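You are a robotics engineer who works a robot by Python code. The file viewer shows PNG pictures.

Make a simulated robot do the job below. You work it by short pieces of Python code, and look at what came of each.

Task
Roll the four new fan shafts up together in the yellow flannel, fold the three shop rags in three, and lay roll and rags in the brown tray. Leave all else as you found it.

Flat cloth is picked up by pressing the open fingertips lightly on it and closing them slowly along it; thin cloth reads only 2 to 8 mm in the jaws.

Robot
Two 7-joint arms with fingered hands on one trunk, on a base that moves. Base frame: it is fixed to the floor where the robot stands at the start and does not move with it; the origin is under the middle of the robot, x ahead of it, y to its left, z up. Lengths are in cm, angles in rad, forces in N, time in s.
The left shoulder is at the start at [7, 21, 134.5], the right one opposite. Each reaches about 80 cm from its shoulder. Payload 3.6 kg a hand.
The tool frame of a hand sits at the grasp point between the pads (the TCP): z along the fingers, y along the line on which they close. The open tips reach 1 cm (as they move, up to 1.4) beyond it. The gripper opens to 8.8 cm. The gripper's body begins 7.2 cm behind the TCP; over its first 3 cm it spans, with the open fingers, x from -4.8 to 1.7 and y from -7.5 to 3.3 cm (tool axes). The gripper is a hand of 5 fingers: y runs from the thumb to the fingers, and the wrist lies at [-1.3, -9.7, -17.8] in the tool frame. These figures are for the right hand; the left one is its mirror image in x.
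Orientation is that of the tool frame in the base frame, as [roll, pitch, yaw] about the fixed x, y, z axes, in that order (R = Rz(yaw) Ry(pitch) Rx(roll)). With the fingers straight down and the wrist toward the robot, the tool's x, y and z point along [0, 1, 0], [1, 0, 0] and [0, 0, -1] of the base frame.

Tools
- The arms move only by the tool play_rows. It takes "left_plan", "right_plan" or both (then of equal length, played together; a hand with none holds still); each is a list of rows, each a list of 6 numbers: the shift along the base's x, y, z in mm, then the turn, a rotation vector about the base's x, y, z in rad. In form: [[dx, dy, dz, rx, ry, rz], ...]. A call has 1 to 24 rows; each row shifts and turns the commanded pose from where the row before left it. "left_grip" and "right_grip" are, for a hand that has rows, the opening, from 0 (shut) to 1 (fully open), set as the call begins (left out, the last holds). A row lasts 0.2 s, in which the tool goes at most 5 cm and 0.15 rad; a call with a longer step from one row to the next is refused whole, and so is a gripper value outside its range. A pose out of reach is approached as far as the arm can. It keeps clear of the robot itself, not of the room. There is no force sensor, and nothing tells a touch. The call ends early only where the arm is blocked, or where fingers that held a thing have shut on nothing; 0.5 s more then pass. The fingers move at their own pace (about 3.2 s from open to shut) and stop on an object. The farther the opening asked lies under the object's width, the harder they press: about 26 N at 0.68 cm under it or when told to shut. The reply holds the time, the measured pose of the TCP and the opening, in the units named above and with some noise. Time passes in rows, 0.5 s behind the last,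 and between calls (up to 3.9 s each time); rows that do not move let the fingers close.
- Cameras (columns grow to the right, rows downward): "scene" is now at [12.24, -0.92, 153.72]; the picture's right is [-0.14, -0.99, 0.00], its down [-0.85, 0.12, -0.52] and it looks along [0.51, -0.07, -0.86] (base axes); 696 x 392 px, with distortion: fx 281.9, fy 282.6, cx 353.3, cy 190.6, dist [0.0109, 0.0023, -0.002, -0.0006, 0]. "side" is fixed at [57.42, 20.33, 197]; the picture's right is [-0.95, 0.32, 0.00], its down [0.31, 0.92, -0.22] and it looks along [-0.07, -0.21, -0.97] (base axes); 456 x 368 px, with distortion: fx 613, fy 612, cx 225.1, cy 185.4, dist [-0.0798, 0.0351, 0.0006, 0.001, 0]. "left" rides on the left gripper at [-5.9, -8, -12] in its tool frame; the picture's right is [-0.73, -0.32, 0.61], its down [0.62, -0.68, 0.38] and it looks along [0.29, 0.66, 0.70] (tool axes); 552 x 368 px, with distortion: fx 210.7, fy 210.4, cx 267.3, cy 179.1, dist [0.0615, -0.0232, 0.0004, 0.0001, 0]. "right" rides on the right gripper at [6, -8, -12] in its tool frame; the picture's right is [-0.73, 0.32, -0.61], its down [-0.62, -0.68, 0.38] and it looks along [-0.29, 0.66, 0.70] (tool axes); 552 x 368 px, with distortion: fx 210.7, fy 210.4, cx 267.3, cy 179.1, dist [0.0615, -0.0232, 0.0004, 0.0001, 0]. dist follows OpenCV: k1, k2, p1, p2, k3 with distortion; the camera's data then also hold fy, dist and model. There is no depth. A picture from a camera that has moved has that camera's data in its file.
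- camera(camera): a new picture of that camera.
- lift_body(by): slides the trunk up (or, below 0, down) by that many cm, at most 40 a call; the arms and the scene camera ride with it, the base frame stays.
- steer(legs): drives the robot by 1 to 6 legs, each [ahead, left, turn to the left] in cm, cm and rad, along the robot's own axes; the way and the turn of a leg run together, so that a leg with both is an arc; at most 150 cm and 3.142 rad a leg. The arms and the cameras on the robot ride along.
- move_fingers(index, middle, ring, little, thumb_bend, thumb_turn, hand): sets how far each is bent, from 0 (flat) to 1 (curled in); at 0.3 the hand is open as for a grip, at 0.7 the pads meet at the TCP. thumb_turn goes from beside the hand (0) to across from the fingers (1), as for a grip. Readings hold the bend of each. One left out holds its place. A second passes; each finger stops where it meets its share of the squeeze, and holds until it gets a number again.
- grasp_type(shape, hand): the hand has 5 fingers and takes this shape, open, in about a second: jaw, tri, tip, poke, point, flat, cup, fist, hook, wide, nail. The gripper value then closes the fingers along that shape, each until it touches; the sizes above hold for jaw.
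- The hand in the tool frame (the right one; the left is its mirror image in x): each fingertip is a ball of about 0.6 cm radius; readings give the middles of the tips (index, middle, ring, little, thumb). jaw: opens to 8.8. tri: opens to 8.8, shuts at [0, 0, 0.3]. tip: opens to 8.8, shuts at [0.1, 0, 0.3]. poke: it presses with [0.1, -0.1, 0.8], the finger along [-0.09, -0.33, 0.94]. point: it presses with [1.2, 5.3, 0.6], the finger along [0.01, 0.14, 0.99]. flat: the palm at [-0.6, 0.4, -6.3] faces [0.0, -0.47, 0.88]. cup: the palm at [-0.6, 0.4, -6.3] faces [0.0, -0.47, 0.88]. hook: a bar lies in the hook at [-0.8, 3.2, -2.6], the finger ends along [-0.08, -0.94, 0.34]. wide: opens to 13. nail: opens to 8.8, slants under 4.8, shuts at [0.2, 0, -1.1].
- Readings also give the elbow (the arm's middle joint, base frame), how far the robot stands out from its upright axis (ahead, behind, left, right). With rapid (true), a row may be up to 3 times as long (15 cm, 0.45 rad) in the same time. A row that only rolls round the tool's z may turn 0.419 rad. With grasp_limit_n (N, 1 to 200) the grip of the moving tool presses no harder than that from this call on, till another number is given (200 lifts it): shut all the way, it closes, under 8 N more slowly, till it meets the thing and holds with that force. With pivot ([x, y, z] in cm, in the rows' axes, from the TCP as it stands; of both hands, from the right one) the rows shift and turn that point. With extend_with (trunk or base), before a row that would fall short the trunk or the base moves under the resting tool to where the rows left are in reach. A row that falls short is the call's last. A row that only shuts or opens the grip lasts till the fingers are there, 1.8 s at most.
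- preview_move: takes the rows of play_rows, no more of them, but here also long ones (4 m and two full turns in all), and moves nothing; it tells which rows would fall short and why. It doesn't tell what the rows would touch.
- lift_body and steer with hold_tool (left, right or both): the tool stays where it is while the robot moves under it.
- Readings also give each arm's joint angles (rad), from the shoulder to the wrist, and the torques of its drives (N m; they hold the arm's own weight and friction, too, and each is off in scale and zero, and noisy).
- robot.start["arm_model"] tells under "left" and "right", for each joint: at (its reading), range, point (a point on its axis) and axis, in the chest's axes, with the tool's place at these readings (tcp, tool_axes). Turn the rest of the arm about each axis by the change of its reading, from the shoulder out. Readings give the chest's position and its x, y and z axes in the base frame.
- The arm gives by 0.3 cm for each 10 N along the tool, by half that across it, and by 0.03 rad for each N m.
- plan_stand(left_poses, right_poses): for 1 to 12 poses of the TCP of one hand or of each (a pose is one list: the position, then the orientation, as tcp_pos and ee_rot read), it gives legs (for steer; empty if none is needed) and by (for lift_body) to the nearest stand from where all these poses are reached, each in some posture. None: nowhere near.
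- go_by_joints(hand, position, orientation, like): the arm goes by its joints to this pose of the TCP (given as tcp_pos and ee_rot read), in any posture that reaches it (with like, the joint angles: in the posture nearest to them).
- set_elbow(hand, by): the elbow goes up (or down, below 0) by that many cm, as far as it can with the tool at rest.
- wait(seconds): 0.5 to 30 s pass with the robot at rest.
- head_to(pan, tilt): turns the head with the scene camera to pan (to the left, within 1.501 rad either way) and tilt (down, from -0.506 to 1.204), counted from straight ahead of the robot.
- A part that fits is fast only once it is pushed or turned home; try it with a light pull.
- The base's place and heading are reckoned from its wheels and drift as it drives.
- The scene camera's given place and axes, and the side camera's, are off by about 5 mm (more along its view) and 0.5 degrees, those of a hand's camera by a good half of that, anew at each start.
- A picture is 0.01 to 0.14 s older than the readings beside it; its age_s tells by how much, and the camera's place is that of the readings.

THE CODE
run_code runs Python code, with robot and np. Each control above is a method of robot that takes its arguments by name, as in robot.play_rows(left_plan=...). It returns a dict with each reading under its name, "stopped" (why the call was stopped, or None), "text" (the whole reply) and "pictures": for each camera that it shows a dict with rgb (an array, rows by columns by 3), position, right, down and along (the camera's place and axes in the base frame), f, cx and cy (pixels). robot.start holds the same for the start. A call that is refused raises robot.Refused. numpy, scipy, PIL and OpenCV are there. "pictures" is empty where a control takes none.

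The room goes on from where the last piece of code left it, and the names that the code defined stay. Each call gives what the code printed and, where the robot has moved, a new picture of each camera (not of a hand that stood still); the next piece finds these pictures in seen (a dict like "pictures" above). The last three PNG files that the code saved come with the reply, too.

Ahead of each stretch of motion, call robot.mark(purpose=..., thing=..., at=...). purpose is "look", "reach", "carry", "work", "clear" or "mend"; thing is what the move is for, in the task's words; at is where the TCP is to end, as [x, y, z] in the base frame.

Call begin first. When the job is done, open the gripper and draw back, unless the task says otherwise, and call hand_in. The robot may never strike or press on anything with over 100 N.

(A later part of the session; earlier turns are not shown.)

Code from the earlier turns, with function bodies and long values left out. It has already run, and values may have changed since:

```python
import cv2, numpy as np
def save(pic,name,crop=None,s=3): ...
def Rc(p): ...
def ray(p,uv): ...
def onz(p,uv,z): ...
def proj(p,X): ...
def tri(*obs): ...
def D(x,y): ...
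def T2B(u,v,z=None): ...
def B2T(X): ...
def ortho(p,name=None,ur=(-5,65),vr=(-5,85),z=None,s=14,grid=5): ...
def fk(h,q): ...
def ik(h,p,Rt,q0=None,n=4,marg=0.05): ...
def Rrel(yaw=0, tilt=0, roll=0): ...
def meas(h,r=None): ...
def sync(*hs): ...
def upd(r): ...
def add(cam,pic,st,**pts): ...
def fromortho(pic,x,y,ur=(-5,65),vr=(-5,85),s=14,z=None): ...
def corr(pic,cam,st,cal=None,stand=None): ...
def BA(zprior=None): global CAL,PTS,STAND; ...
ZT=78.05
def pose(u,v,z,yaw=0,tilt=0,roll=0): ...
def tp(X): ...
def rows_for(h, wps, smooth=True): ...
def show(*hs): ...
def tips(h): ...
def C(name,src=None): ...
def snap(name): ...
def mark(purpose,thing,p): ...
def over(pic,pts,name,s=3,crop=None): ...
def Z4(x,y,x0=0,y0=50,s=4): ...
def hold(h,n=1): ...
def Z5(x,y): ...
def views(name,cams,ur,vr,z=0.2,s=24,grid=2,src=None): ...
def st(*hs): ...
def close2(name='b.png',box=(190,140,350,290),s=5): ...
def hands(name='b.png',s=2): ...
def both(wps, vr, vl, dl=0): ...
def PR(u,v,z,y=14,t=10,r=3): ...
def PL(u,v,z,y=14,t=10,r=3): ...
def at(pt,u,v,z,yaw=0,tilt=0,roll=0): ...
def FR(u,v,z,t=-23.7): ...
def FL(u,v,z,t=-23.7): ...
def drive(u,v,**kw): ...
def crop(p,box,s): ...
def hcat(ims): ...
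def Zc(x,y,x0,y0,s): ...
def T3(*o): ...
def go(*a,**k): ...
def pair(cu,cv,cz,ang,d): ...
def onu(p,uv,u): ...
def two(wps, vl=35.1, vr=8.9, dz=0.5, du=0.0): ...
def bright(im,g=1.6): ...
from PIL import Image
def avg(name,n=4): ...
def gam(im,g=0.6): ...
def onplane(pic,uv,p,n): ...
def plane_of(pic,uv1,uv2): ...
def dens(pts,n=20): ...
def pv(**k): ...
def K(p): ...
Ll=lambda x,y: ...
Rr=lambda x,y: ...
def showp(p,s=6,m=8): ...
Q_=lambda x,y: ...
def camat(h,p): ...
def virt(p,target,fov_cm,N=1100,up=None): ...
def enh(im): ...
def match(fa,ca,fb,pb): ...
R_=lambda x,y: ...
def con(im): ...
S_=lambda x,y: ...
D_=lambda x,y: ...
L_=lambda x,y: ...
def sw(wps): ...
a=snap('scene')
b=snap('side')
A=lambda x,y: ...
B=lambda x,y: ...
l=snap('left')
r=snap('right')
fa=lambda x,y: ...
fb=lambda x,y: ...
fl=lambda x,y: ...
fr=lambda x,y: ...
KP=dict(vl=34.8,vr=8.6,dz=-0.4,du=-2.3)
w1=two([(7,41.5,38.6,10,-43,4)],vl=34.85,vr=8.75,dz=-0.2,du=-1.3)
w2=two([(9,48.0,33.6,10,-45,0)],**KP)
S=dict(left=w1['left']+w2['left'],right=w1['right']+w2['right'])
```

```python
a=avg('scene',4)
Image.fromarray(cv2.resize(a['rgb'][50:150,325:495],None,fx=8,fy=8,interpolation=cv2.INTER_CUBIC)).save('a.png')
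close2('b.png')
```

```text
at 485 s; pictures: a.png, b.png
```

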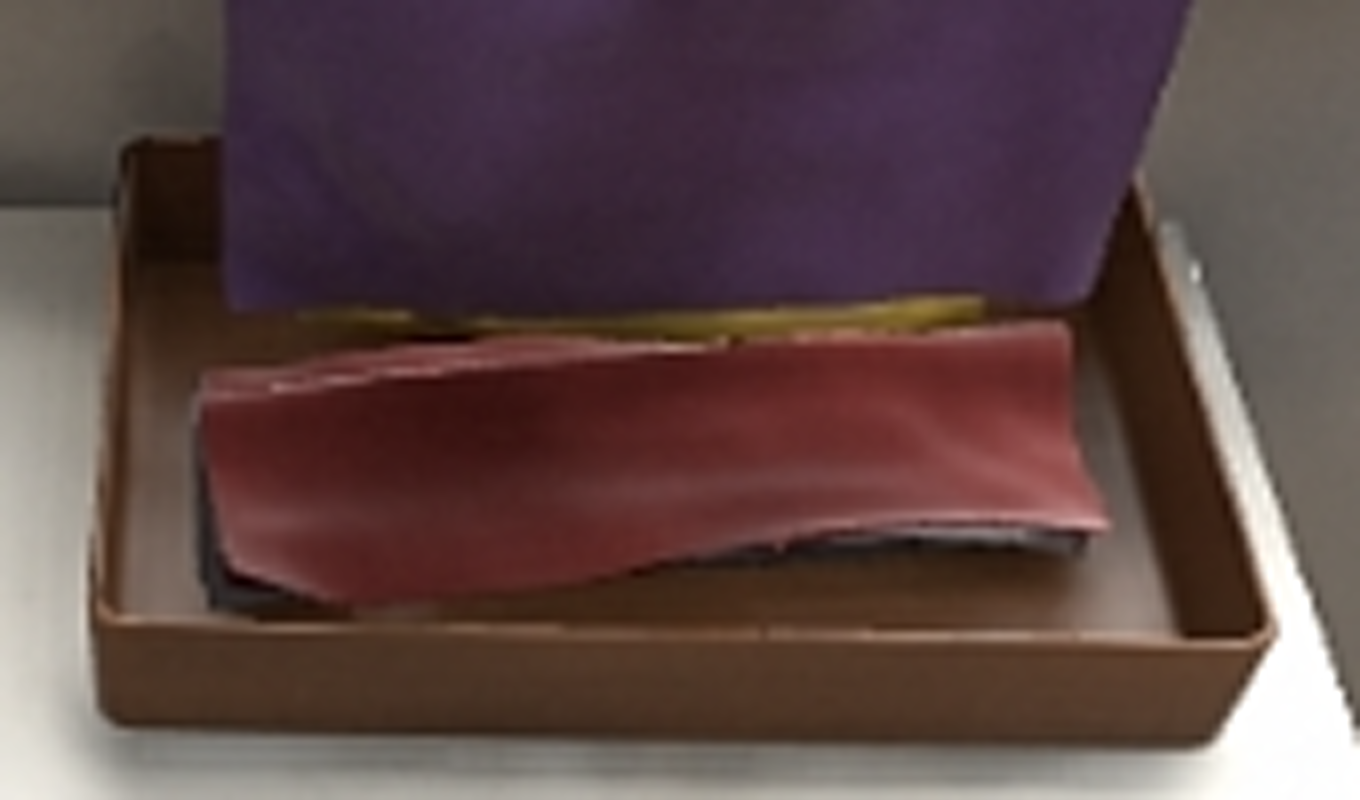

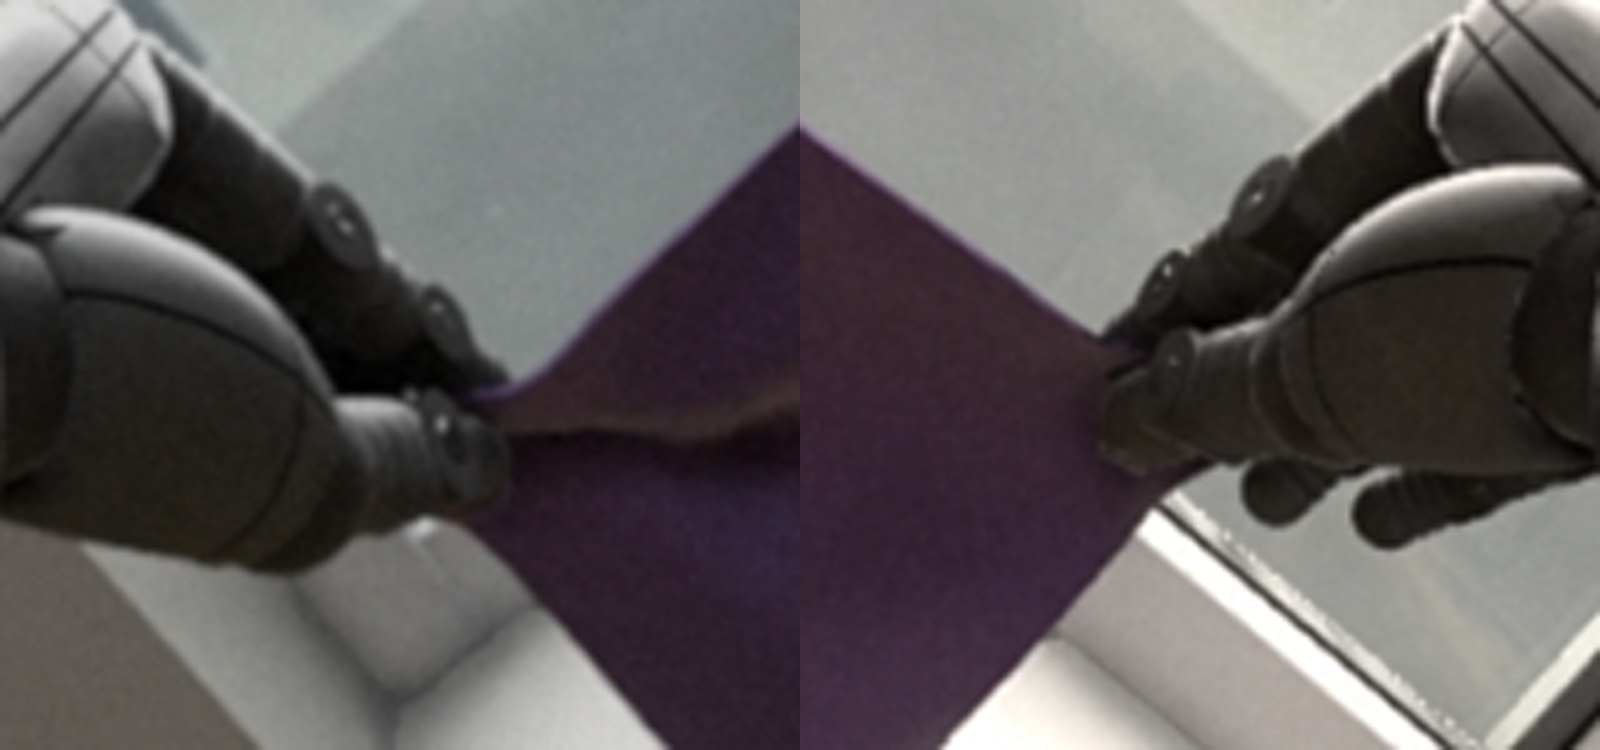

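```python
A=lambda x,y:Zc(x,y,325,50,8)
for p in [(233,310),(400,311),(500,319),(650,316),(800,308),(950,293),(1030,305),(1088,300)]:
    print(p,[tp(onz(a,A(*p),ZT+z)) for z in (5.0,5.6)])
print('red far')
for p in [(203,377),(400,350),(550,336),(720,345),(900,335),(1068,322)]:
    print(p,[tp(onz(a,A(*p),ZT+z)) for z in (2.0,3.0,3.7)])
print('red near')
for p in [(225,560),(340,603),(600,575),(800,532),(950,520),(1110,528)]:
    print(p,[tp(onz(a,A(*p),ZT+z)) for z in (2.0,3.0)])
```

```text
(233, 310) [array([47.73, 35.6 ,  5.  ]), array([46.95, 35.61,  5.6 ])]
(400, 311) [array([47.7 , 30.04,  5.  ]), array([46.93, 30.11,  5.6 ])]
(500, 319) [array([47.3 , 26.73,  5.  ]), array([46.54, 26.84,  5.6 ])]
(650, 316) [array([47.47, 21.72,  5.  ]), array([46.7 , 21.89,  5.6 ])]
(800, 308) [array([47.87, 16.68,  5.  ]), array([47.1 , 16.91,  5.6 ])]
(950, 293) [array([48.64, 11.55,  5.  ]), array([47.85, 11.84,  5.6 ])]
(1030, 305) [array([48.02,  8.98,  5.  ]), array([47.24,  9.31,  5.6 ])]
(1088, 300) [array([48.27,  7.  ,  5.  ]), array([47.49,  7.35,  5.6 ])]
red far
(203, 377) [array([48.06, 36.63,  2.  ]), array([46.84, 36.61,  3.  ]), array([45.99, 36.6 ,  3.7 ])]
(400, 350) [array([49.49, 29.76,  2.  ]), array([48.24, 29.88,  3.  ]), array([47.37, 29.96,  3.7 ])]
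(550, 336) [array([50.24, 24.47,  2.  ]), array([48.98, 24.69,  3.  ]), array([48.1 , 24.84,  3.7 ])]
(720, 345) [array([49.77, 18.57,  2.  ]), array([48.52, 18.9 ,  3.  ]), array([47.65, 19.13,  3.7 ])]
(900, 335) [array([50.3 , 12.19,  2.  ]), array([49.04, 12.65,  3.  ]), array([48.16, 12.96,  3.7 ])]
(1068, 322) [array([50.98,  6.18,  2.  ]), array([49.71,  6.74,  3.  ]), array([48.82,  7.14,  3.7 ])]
red near
(225, 560) [array([39.23, 35.86,  2.  ]), array([38.18, 35.86,  3.  ])]
(340, 603) [array([37.32, 32.17,  2.  ]), array([36.3 , 32.24,  3.  ])]
(600, 575) [array([38.58, 23.72,  2.  ]), array([37.55, 23.96,  3.  ])]
(800, 532) [array([40.56, 16.99,  2.  ]), array([39.48, 17.35,  3.  ])]
(950, 520) [array([41.11, 11.98,  2.  ]), array([40.03, 12.44,  3.  ])]
(1110, 528) [array([40.74,  6.8 ,  2.  ]), array([39.66,  7.35,  3.  ])]
at 485 s; pictures: none, as the robot has not moved
```

```python
KP=dict(vl=34.8,vr=8.65,dz=-0.3,du=-2.6)
S=two([(4,47.7,31.0,10,-44,0),(4,44.7,29.55,10,-41,0),(9,38.2,22.3,10,-33,0)],**KP)
print(pv(**S))
mark('work','purple shop rag',S['left'][-1][1])
go(**S)
```

```text
['every row is in reach']
left tcp [35.56 34.86 22.1 ] err [-0.04  0.06 -0.05] rot [0.  0.  0.2] open 0.0 elbow [ 8. 67. 35.]
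right tcp [38.09  8.68 22.43] err [-0.11  0.03 -0.02] rot [-0.   0.  -0.1] open 0.0 elbow [ -4. -11.  32.]
at 489 s; pictures: scene, right, left, side
```

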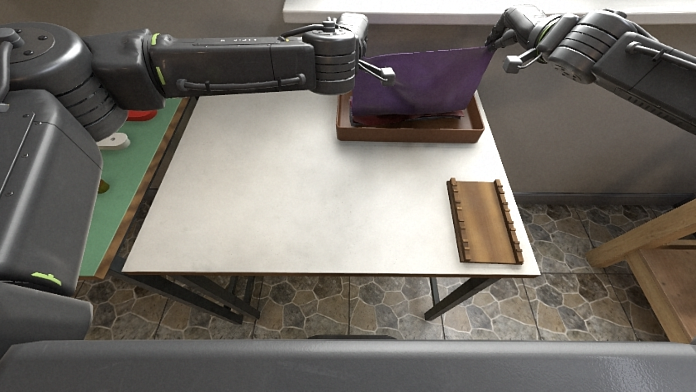

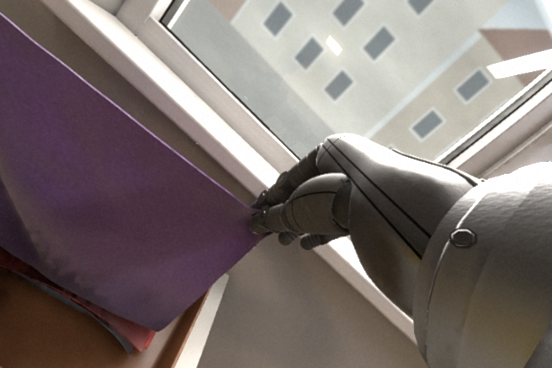

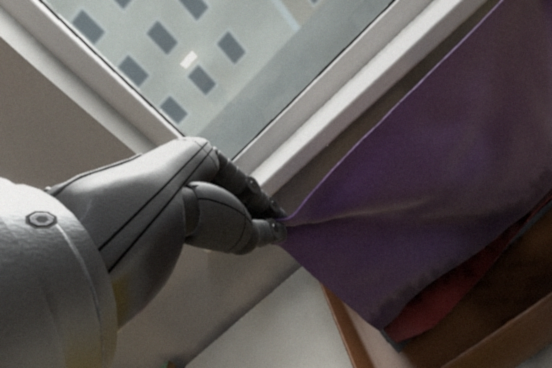

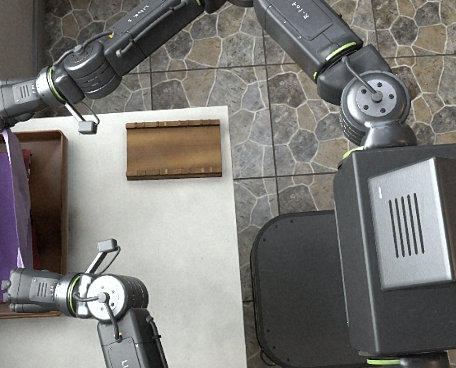

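```python
a=avg('scene',4);b=avg('side',4);l=avg('left',3);r=avg('right',3)
Image.fromarray(gam(cv2.resize(a['rgb'][50:150,325:495],None,fx=8,fy=8,interpolation=cv2.INTER_CUBIC),0.7) if False else cv2.resize((255*(a['rgb'][50:150,325:495]/255.)**.7).astype(np.uint8),None,fx=8,fy=8,interpolation=cv2.INTER_CUBIC)).save('a.png')
g=lambda im,e=.7:(255*(im/255.)**e).astype(np.uint8)
Image.fromarray(np.hstack([cv2.resize(g(l['rgb'][168:368,352:552]),None,fx=4,fy=4,interpolation=cv2.INTER_CUBIC),cv2.resize(g(r['rgb'][168:368,0:200]),None,fx=4,fy=4,interpolation=cv2.INTER_CUBIC)])).save('b.png')
Image.fromarray(cv2.resize(g(b['rgb'][120:330,0:90]),None,fx=5,fy=5,interpolation=cv2.INTER_CUBIC)).save('c.png')
```

```text
at 489 s; pictures: a.png, b.png, c.png
```

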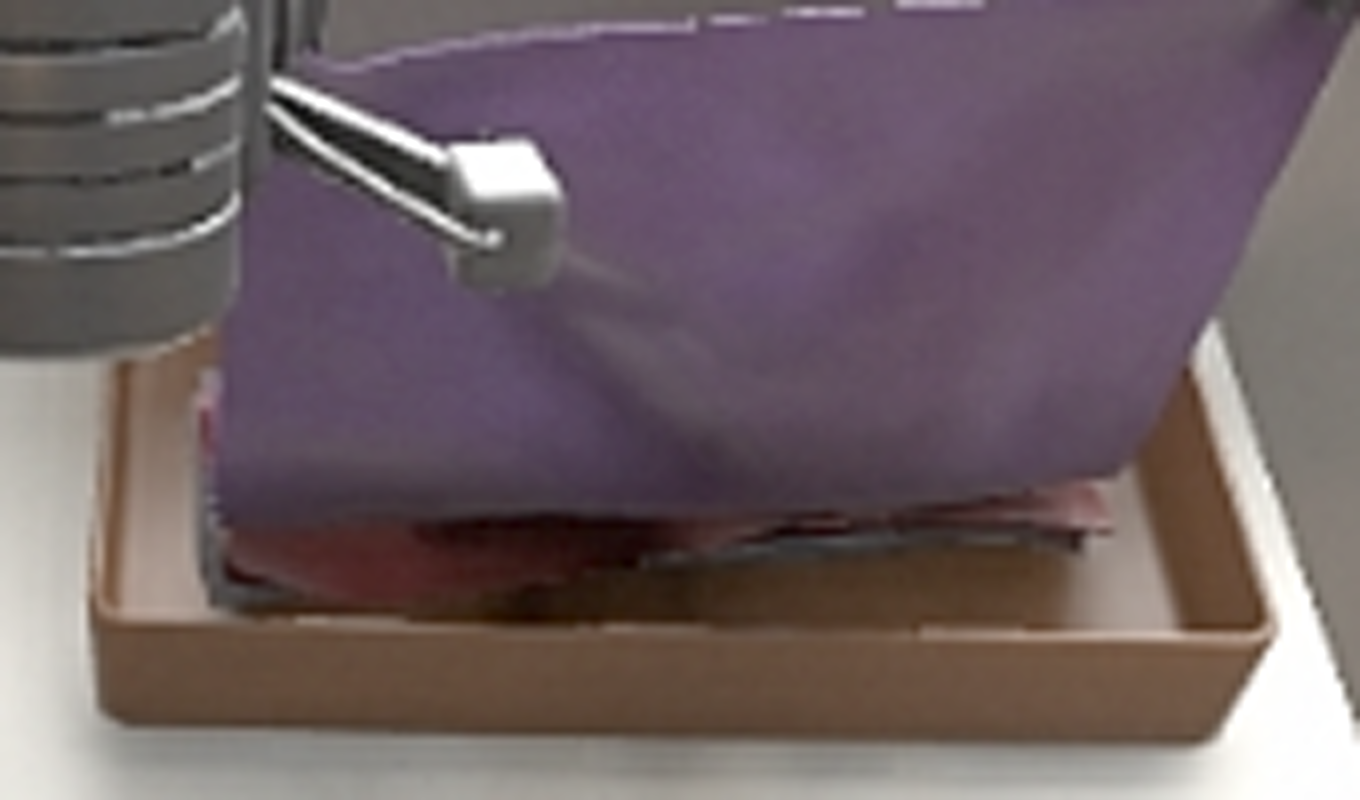

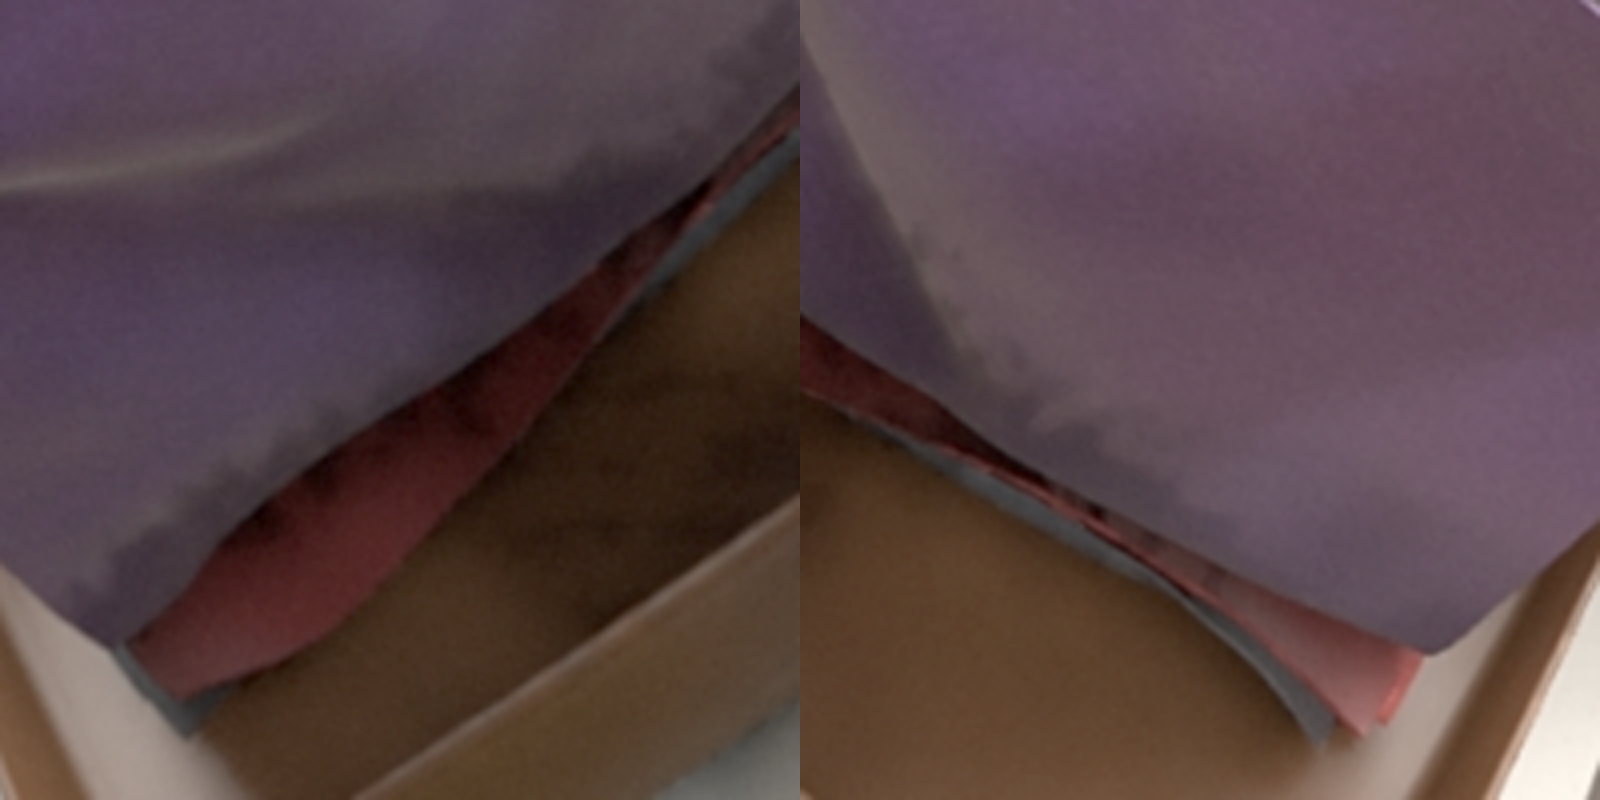

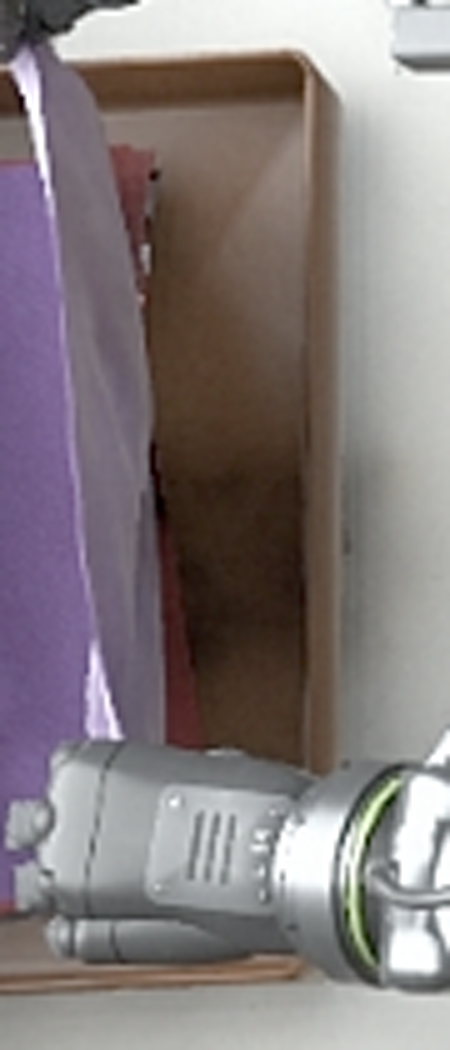

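```python
A=lambda x,y:Zc(x,y,325,50,8);B=lambda x,y:Zc(x,y,0,120,5)
for p in [(222,528),(400,525),(650,517),(900,505),(1115,475)]:
    print(p,[tp(onz(a,A(*p),ZT+z)) for z in (2.8,3.5)])
for p in [(110,150),(135,280),(155,450),(160,600),(163,730),(5,165),(5,903),(152,152),(198,740)]:
    print(p,[tp(onz(b,B(*p),ZT+z)) for z in (3.0,5.5)])
T3((a,A(1115,475)),(r,Zc(1435-800,655,0,168,4)))
T3((a,A(222,528)),(l,Zc(112,647,352,168,4)))
T3((a,A(1110,530)),(r,Zc(1365-800,735,0,168,4)))
```

```text
(222, 528) [array([39.69, 35.95,  2.8 ]), array([38.93, 35.95,  3.5 ])]
(400, 525) [array([39.85, 30.2 ,  2.8 ]), array([39.09, 30.27,  3.5 ])]
(650, 517) [array([40.23, 22.08,  2.8 ]), array([39.47, 22.27,  3.5 ])]
(900, 505) [array([40.79, 13.9 ,  2.8 ]), array([40.02, 14.19,  3.5 ])]
(1115, 475) [array([42.19,  6.62,  2.8 ]), array([41.4 ,  7.02,  3.5 ])]
(110, 150) [array([41.29,  7.38,  3.  ]), array([40.48,  8.17,  5.5 ])]
(135, 280) [array([40.28, 12.79,  3.  ]), array([39.49, 13.46,  5.5 ])]
(155, 450) [array([39.51, 19.66,  3.  ]), array([38.73, 20.18,  5.5 ])]
(160, 600) [array([39.35, 25.54,  3.  ]), array([38.57, 25.93,  5.5 ])]
(163, 730) [array([39.27, 30.54,  3.  ]), array([38.5 , 30.82,  5.5 ])]
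(5, 165) [array([45.53,  7.68,  3.  ]), array([44.62,  8.45,  5.5 ])]
(5, 903) [array([45.38, 36.66,  3.  ]), array([44.48, 36.81,  5.5 ])]
(152, 152) [array([39.6,  7.6,  3. ]), array([38.82,  8.38,  5.5 ])]
(198, 740) [array([37.93, 31.01,  3.  ]), array([37.19, 31.28,  5.5 ])]
[41.89  6.81  3.09] [0.03, 0.03]
[39.11 36.06  3.45] [0.14, 0.14]
[39.89  7.18  2.57] [0.01, 0.01]
at 489 s; pictures: none, as the robot has not moved
```

```python
def cat(*ws): return dict(left=sum([w['left'] for w in ws],[]),right=sum([w['right'] for w in ws],[]))
S=cat(two([(3,40.1,21.9,10,-33,0)],vl=34.8,vr=8.65,dz=-0.2,du=-2.3),
      two([(4,43.5,19.0,10,-33,0)],vl=34.8,vr=8.6,dz=-0.1,du=-1.7),
      two([(8,49.7,12.8,10,-33,0)],vl=34.85,vr=8.6,dz=0,du=-1.0))
print(pv(**S))
mark('work','purple shop rag',S['left'][-1][1])
go(**S)
```

```text
['every row is in reach']
left tcp [48.65 34.92 12.68] err [-0.05  0.07 -0.12] rot [0.  0.  0.2] open 0.0 elbow [ 9. 58. 29.]
right tcp [49.61  8.59 12.79] err [-0.09 -0.01 -0.01] rot [ 0.  -0.1 -0.1] open 0.0 elbow [ 4. -2. 29.]
at 493 s; pictures: scene, right, left, side
```

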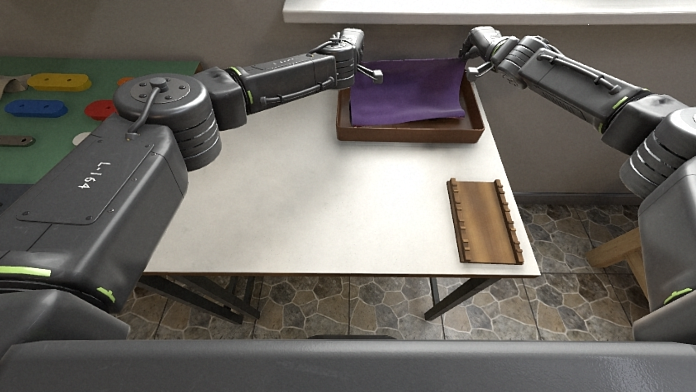

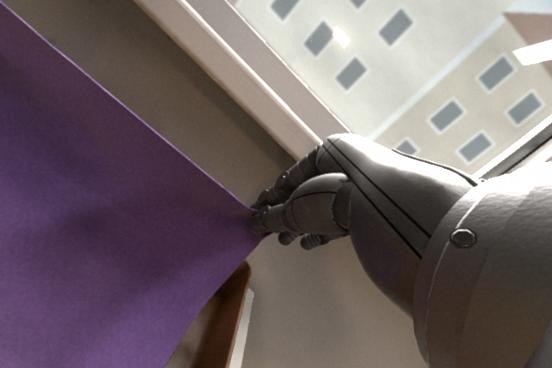

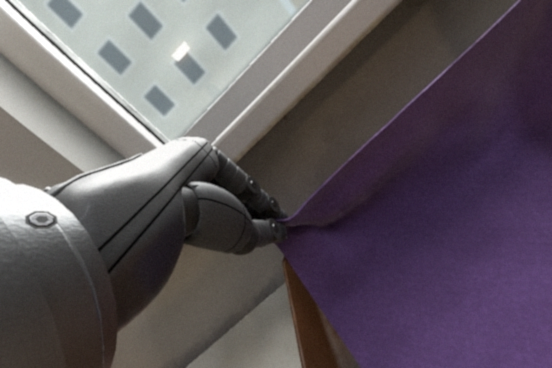

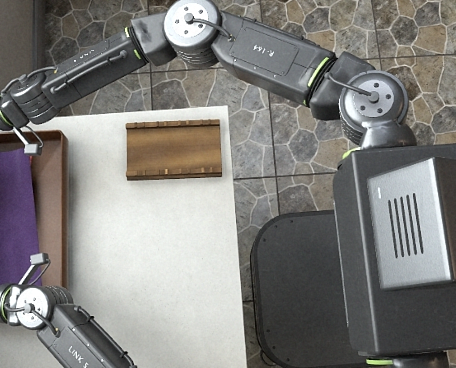

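```python
a=avg('scene',4);b=avg('side',4);l=avg('left',3);r=avg('right',3)
Image.fromarray(cv2.resize(g(a['rgb'][50:150,325:495]),None,fx=8,fy=8,interpolation=cv2.INTER_CUBIC)).save('a.png')
Image.fromarray(np.hstack([cv2.resize(g(l['rgb'][100:368,252:552]),None,fx=2.6,fy=2.6,interpolation=cv2.INTER_CUBIC),cv2.resize(g(r['rgb'][100:368,0:300]),None,fx=2.6,fy=2.6,interpolation=cv2.INTER_CUBIC)])).save('b.png')
Image.fromarray(cv2.resize(g(b['rgb'][120:330,0:90]),None,fx=5,fy=5,interpolation=cv2.INTER_CUBIC)).save('c.png')
```

```text
at 493 s; pictures: a.png, b.png, c.png
```

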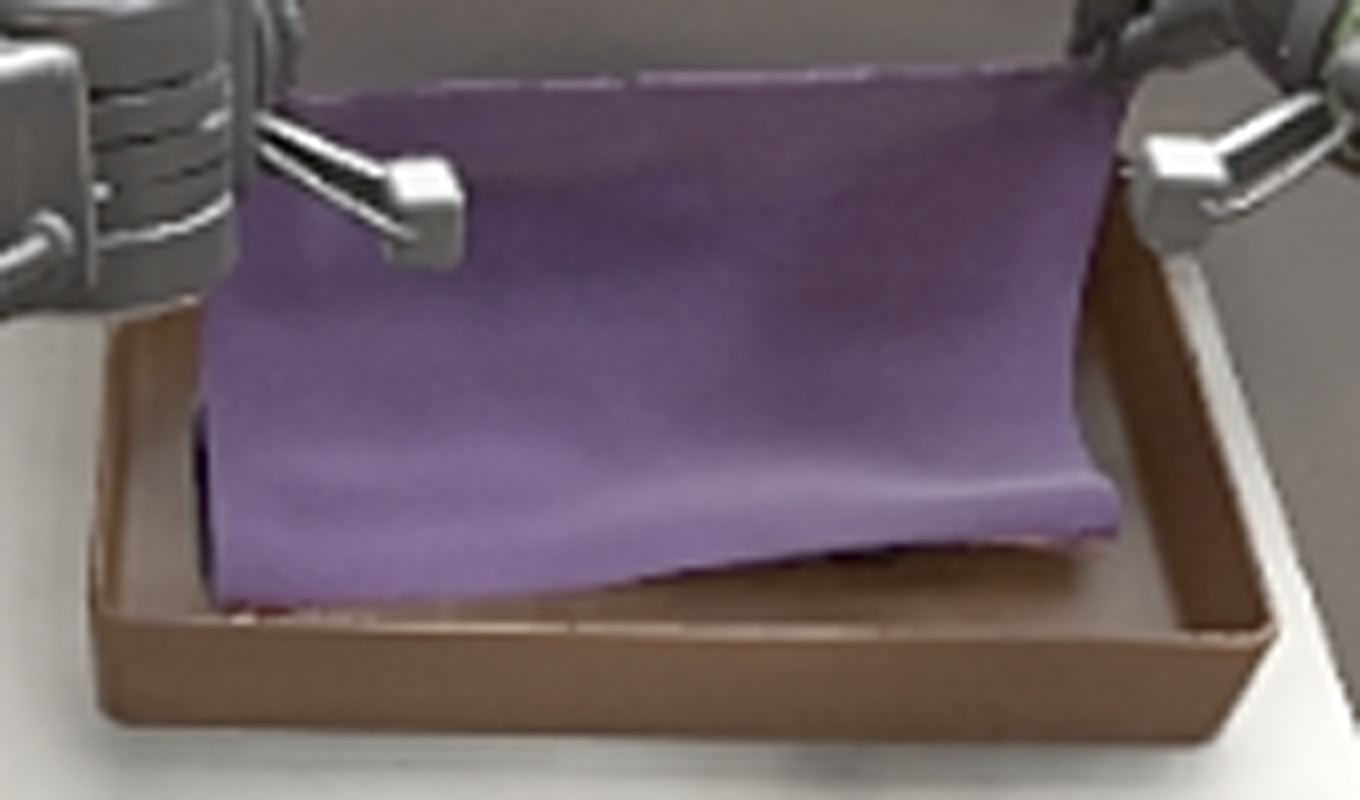

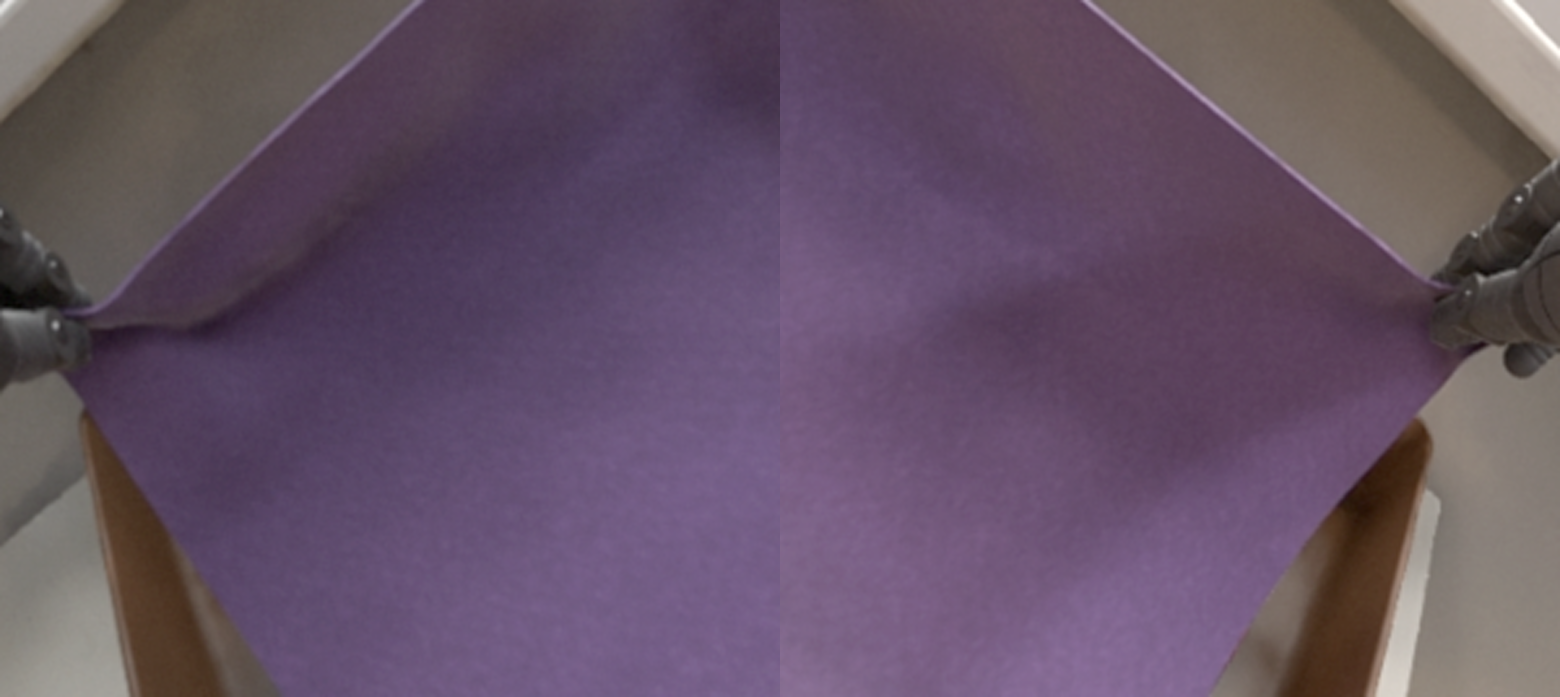

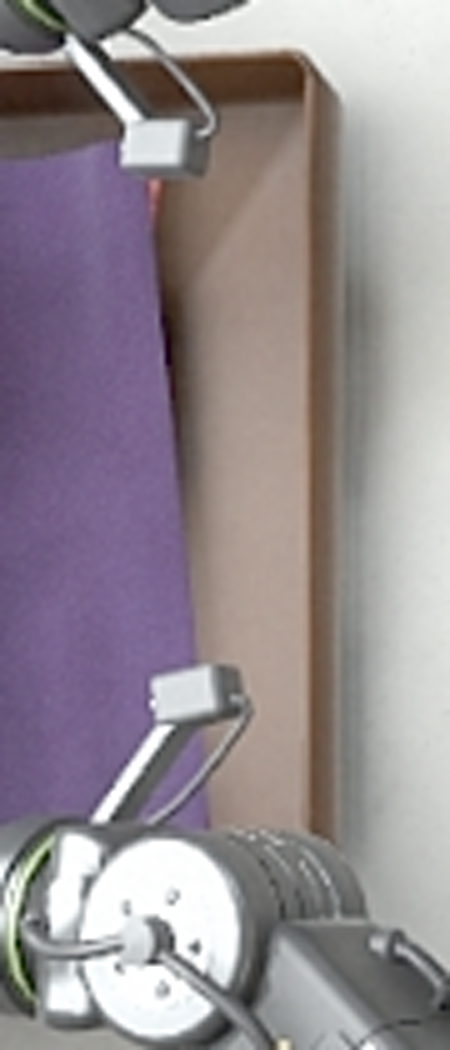

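```python
A=lambda x,y:Zc(x,y,325,50,8);B=lambda x,y:Zc(x,y,0,120,5)
fa=lambda x,y:(a,A(x,y));fb=lambda x,y:(b,B(x,y))
print('fold1');match(fa,[(220,608),(400,602),(600,586),(800,558),(950,543),(1118,536)],fb,[(149,185),(155,280),(170,400),(183,520),(195,650),(209,810)])
print('right edge');match(fa,[(1132,90),(1115,150),(1090,250),(1075,330),(1070,400),(1078,450),(1095,474),(1115,485),(1120,520)],fb,[(5,160),(50,156),(85,145),(118,141)])
fr=lambda x,y:(r,Zc(x-780,y,0,100,2.6));fl=lambda x,y:(l,Zc(x,y,252,100,2.6))
print('right edge r');match(fa,[(1132,90),(1115,150),(1090,250),(1075,330),(1070,400),(1078,450),(1095,474),(1115,485),(1120,520)],fr,[(1460,368),(1415,415),(1340,498),(1280,575),(1210,690)])
print('left edge l');match(fa,[(240,120),(215,280),(203,320),(206,380),(212,470),(216,550),(220,608)],fl,[(68,378),(100,425),(165,520),(220,605),(280,690)])
```

```text
fold1
(149, 185) [1058.  539.] [40.01  8.71  2.12] [0.03, 0.03]
(155, 280) [938. 544.] [39.77 12.63  2.1 ] [0.03, 0.03]
(170, 400) [792. 559.] [39.21 17.47  1.98] [0.01, 0.01]
(183, 520) [648. 579.] [38.92 22.13  1.39] [0.06, 0.06]
(195, 650) [488. 595.] [38.61 27.27  0.98] [0.01, 0.01]
(209, 810) [299. 605.] [38.15 33.47  0.95] [0.03, 0.03]
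right edge
(5, 160) [1098.  218.] [42.09 10.43 12.46] [0.0, 0.0]
(50, 156) [1081.  455.] [44.05  7.14  2.04] [0.0, 0.0]
(85, 145) [1101.  478.] [42.48  6.92  2.45] [0.0, 0.0]
(118, 141) [1115.  485.] [40.74  7.25  3.69] [0.0, 0.0]
right edge r
(1460, 368) [1131.   95.] [49.81  7.45 11.27] [0.0, 0.0]
(1415, 415) [1113.  158.] [48.95  7.63  9.69] [0.02, 0.02]
(1340, 498) [1090.  250.] [47.71  7.8   7.22] [0.01, 0.01]
(1280, 575) [1076.  327.] [47.21  7.55  4.66] [0.0, 0.0]
(1210, 690) [1073.  416.] [45.9   7.08  2.08] [0.0, 0.0]
left edge l
(68, 378) [239. 126.] [47.36 35.46 11.78] [0.03, 0.03]
(100, 425) [231. 178.] [47.01 35.69 10.34] [0.02, 0.02]
(165, 520) [217. 267.] [46.37 36.13  7.54] [0.01, 0.01]
(220, 605) [204. 344.] [45.8  36.56  5.08] [0.01, 0.01]
(280, 690) [207. 402.] [44.33 36.43  3.95] [0.01, 0.01]
at 493 s; pictures: none, as the robot has not moved
```

```python
S=cat(two([(5,46.8,8.7,12,-27,-8)],vl=34.8,vr=8.6,dz=-0.1,du=-2.0),
      two([(6,42.3,5.2,15,-16,-18)],vl=34.8,vr=8.65,dz=-0.3,du=-2.4))
print(pv(**S))
mark('work','purple shop rag',S['left'][-1][1])
go(**S)
```

```text
['every row is in reach']
left tcp [39.88 34.82  4.95] err [-0.02  0.02 -0.1 ] rot [ 0.1  0.1 -0.2] open 0.0 elbow [ 9. 57. 29.]
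right tcp [42.13  8.71  5.32] err [-0.17  0.06 -0.03] rot [-0.1  0.2  0.2] open 0.0 elbow [ 2. -4. 28.]
at 495 s; pictures: scene, right, left, side
```

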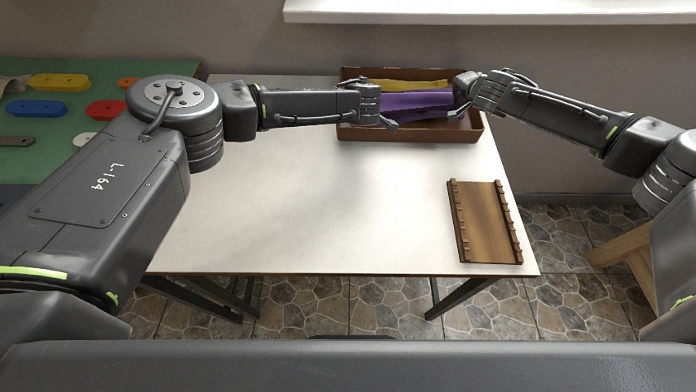

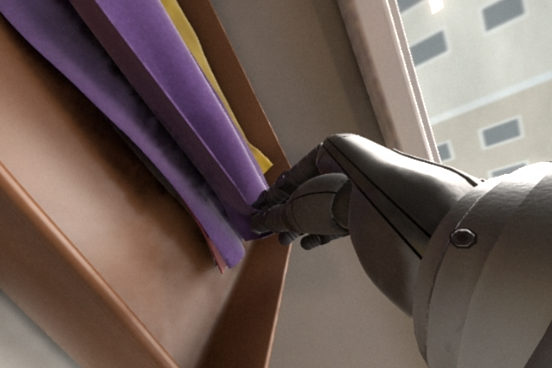

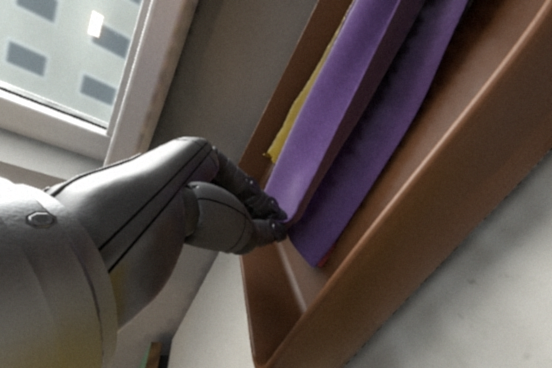

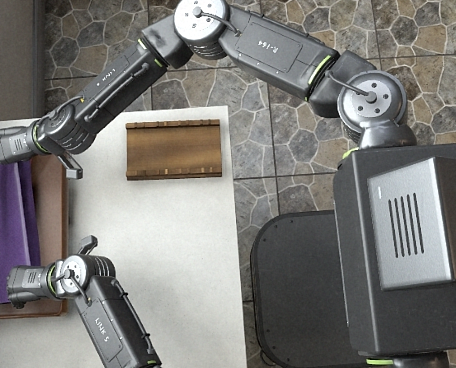

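```python
a=avg('scene',4);b=avg('side',4);l=avg('left',3);r=avg('right',3)
Image.fromarray(cv2.resize(g(a['rgb'][50:150,325:495]),None,fx=8,fy=8,interpolation=cv2.INTER_CUBIC)).save('a.png')
Image.fromarray(np.hstack([cv2.resize(g(l['rgb'][0:300,220:500]),None,fx=3,fy=3,interpolation=cv2.INTER_CUBIC),cv2.resize(g(r['rgb'][0:300,20:300]),None,fx=3,fy=3,interpolation=cv2.INTER_CUBIC)])).save('b.png')
Image.fromarray(cv2.resize(g(b['rgb'][120:330,0:90]),None,fx=5,fy=5,interpolation=cv2.INTER_CUBIC)).save('c.png')
```

```text
at 495 s; pictures: a.png, b.png, c.png
```

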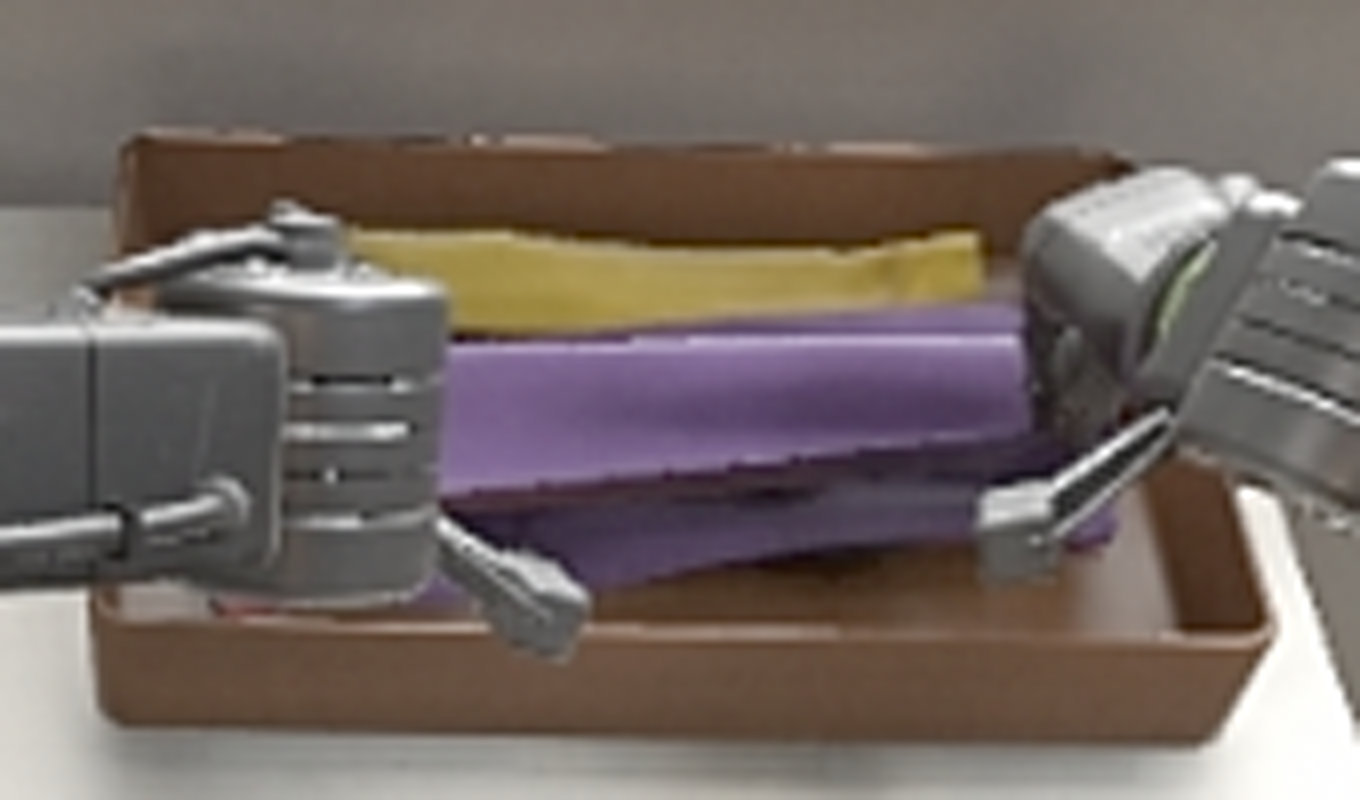

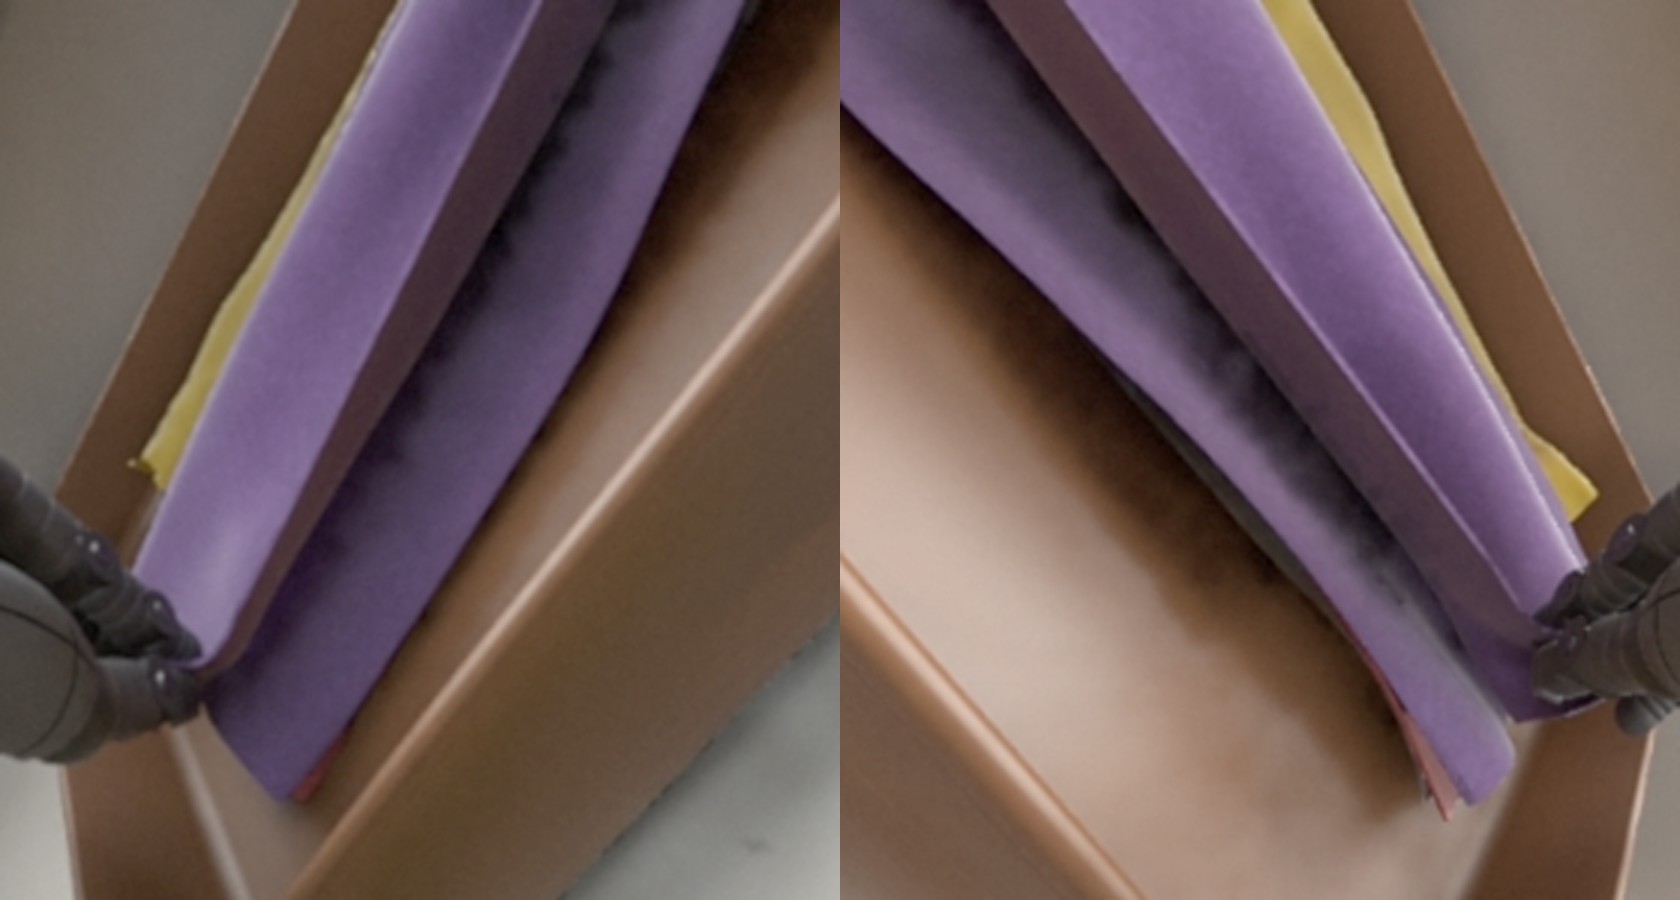

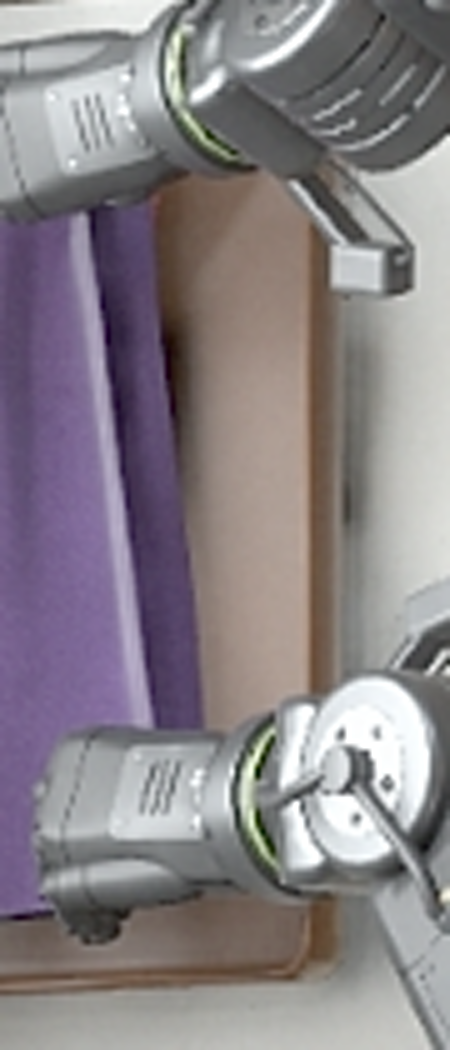

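```python
A=lambda x,y:Zc(x,y,325,50,8);B=lambda x,y:Zc(x,y,0,120,5)
fa=lambda x,y:(a,A(x,y));fb=lambda x,y:(b,B(x,y))
fr=lambda x,y:(r,Zc(x-840,y,20,0,3));fl=lambda x,y:(l,Zc(x,y,220,0,3))
print('top edge');match(fa,[(445,494),(600,479),(800,456),(1030,428)],fb,[(70,215),(82,350),(100,500),(120,650),(130,720)])
print('top edge r');match(fr,[(1066,0),(1200,180),(1330,340),(1450,500),(1530,612)],fb,[(70,215),(82,350),(100,500)])
print('foot r');match(fr,[(990,0),(1120,190),(1280,400),(1400,560),(1470,650),(1520,720)],fb,[(90,215),(103,350),(122,500)])
print('foot l');match(fl,[(610,0),(530,160),(430,340),(320,540),(240,660)],fb,[(122,500),(143,650),(153,720)])
print('fold2 r');match(fr,[(1262,0),(1340,150),(1420,280),(1490,400),(1585,565)],fa,[(650,339),(800,336),(900,335),(1020,335)])
print('fold2 l');match(fl,[(402,0),(330,160),(260,310),(190,450),(135,572)],fa,[(450,343),(550,342),(650,339)])
print('hem',[tp(onz(a,A(*p),ZT+3)) for p in [(640,330),(800,314),(900,305),(1015,303)]])
```

```text
top edge
(70, 215) [1012.  430.] [42.38 10.43  4.52] [0.05, 0.05]
(82, 350) [846. 450.] [42.06 15.72  3.99] [0.02, 0.02]
(100, 500) [664. 472.] [41.47 21.61  3.63] [0.02, 0.02]
(120, 650) [488. 490.] [40.75 27.39  3.51] [0.04, 0.04]
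(130, 720) [445. 494.] [40.34 29.47  3.64] [0.67, 0.67]
top edge r
(70, 215) [1524.  603.] [42.25 10.47  4.88] [0.02, 0.02]
(82, 350) [1383.  410.] [41.86 15.85  4.57] [0.0, 0.0]
(100, 500) [1162.  130.] [41.29 21.7   4.12] [0.02, 0.02]
foot r
(90, 215) [1467.  646.] [42.12  9.96  2.9 ] [0.01, 0.01]
(103, 350) [1328.  464.] [41.65 15.44  2.75] [0.02, 0.02]
(122, 500) [1110.  175.] [40.83 21.52  2.94] [0.0, 0.0]
foot l
(122, 500) [533. 154.] [40.8  21.55  3.04] [0.02, 0.02]
(143, 650) [386. 420.] [39.97 27.42  3.16] [0.02, 0.02]
(153, 720) [324. 532.] [39.59 30.15  3.22] [0.0, 0.0]
fold2 r
(650, 339) [1353.  171.] [47.22 21.62  4.2 ] [0.0, 0.0]
(800, 336) [1456.  342.] [46.94 16.71  4.55] [0.0, 0.0]
(900, 335) [1517.  446.] [46.87 13.42  4.64] [0.0, 0.0]
(1020, 335) [1581.  558.] [46.64  9.51  4.82] [0.01, 0.01]
fold2 l
(450, 343) [224. 383.] [47.32 28.31  3.94] [0.01, 0.01]
(550, 342) [274. 280.] [47.08 24.99  4.19] [0.02, 0.02]
(650, 339) [330. 160.] [46.82 21.72  4.52] [0.01, 0.01]
hem [array([49.19, 21.58,  3.  ]), array([50.03, 15.96,  3.  ]), array([50.51, 12.43,  3.  ]), array([50.61,  8.42,  3.  ])]
at 495 s; pictures: none, as the robot has not moved
```

```python
S1=two([(5,41.7,5.2,15,-16,-18)],vl=34.8,vr=8.65,dz=-0.3,du=-2.4)
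mark('clear','purple shop rag',PL(35.5,35.3,15,12,-16,-10))
go(lg=2.2,rg=2.2,**S1)
close2('b.png')
```

```text
left tcp [39.3  34.87  4.97] err [ 0.    0.07 -0.08] rot [ 0.2  0.2 -0.2] open 2.12 elbow [ 9. 58. 29.]
right tcp [41.64  8.68  5.3 ] err [-0.06  0.03 -0.05] rot [-0.2  0.2  0.2] open 2.27 elbow [ 2. -4. 27.]
at 497 s; pictures: scene, right, left, side, b.png
```

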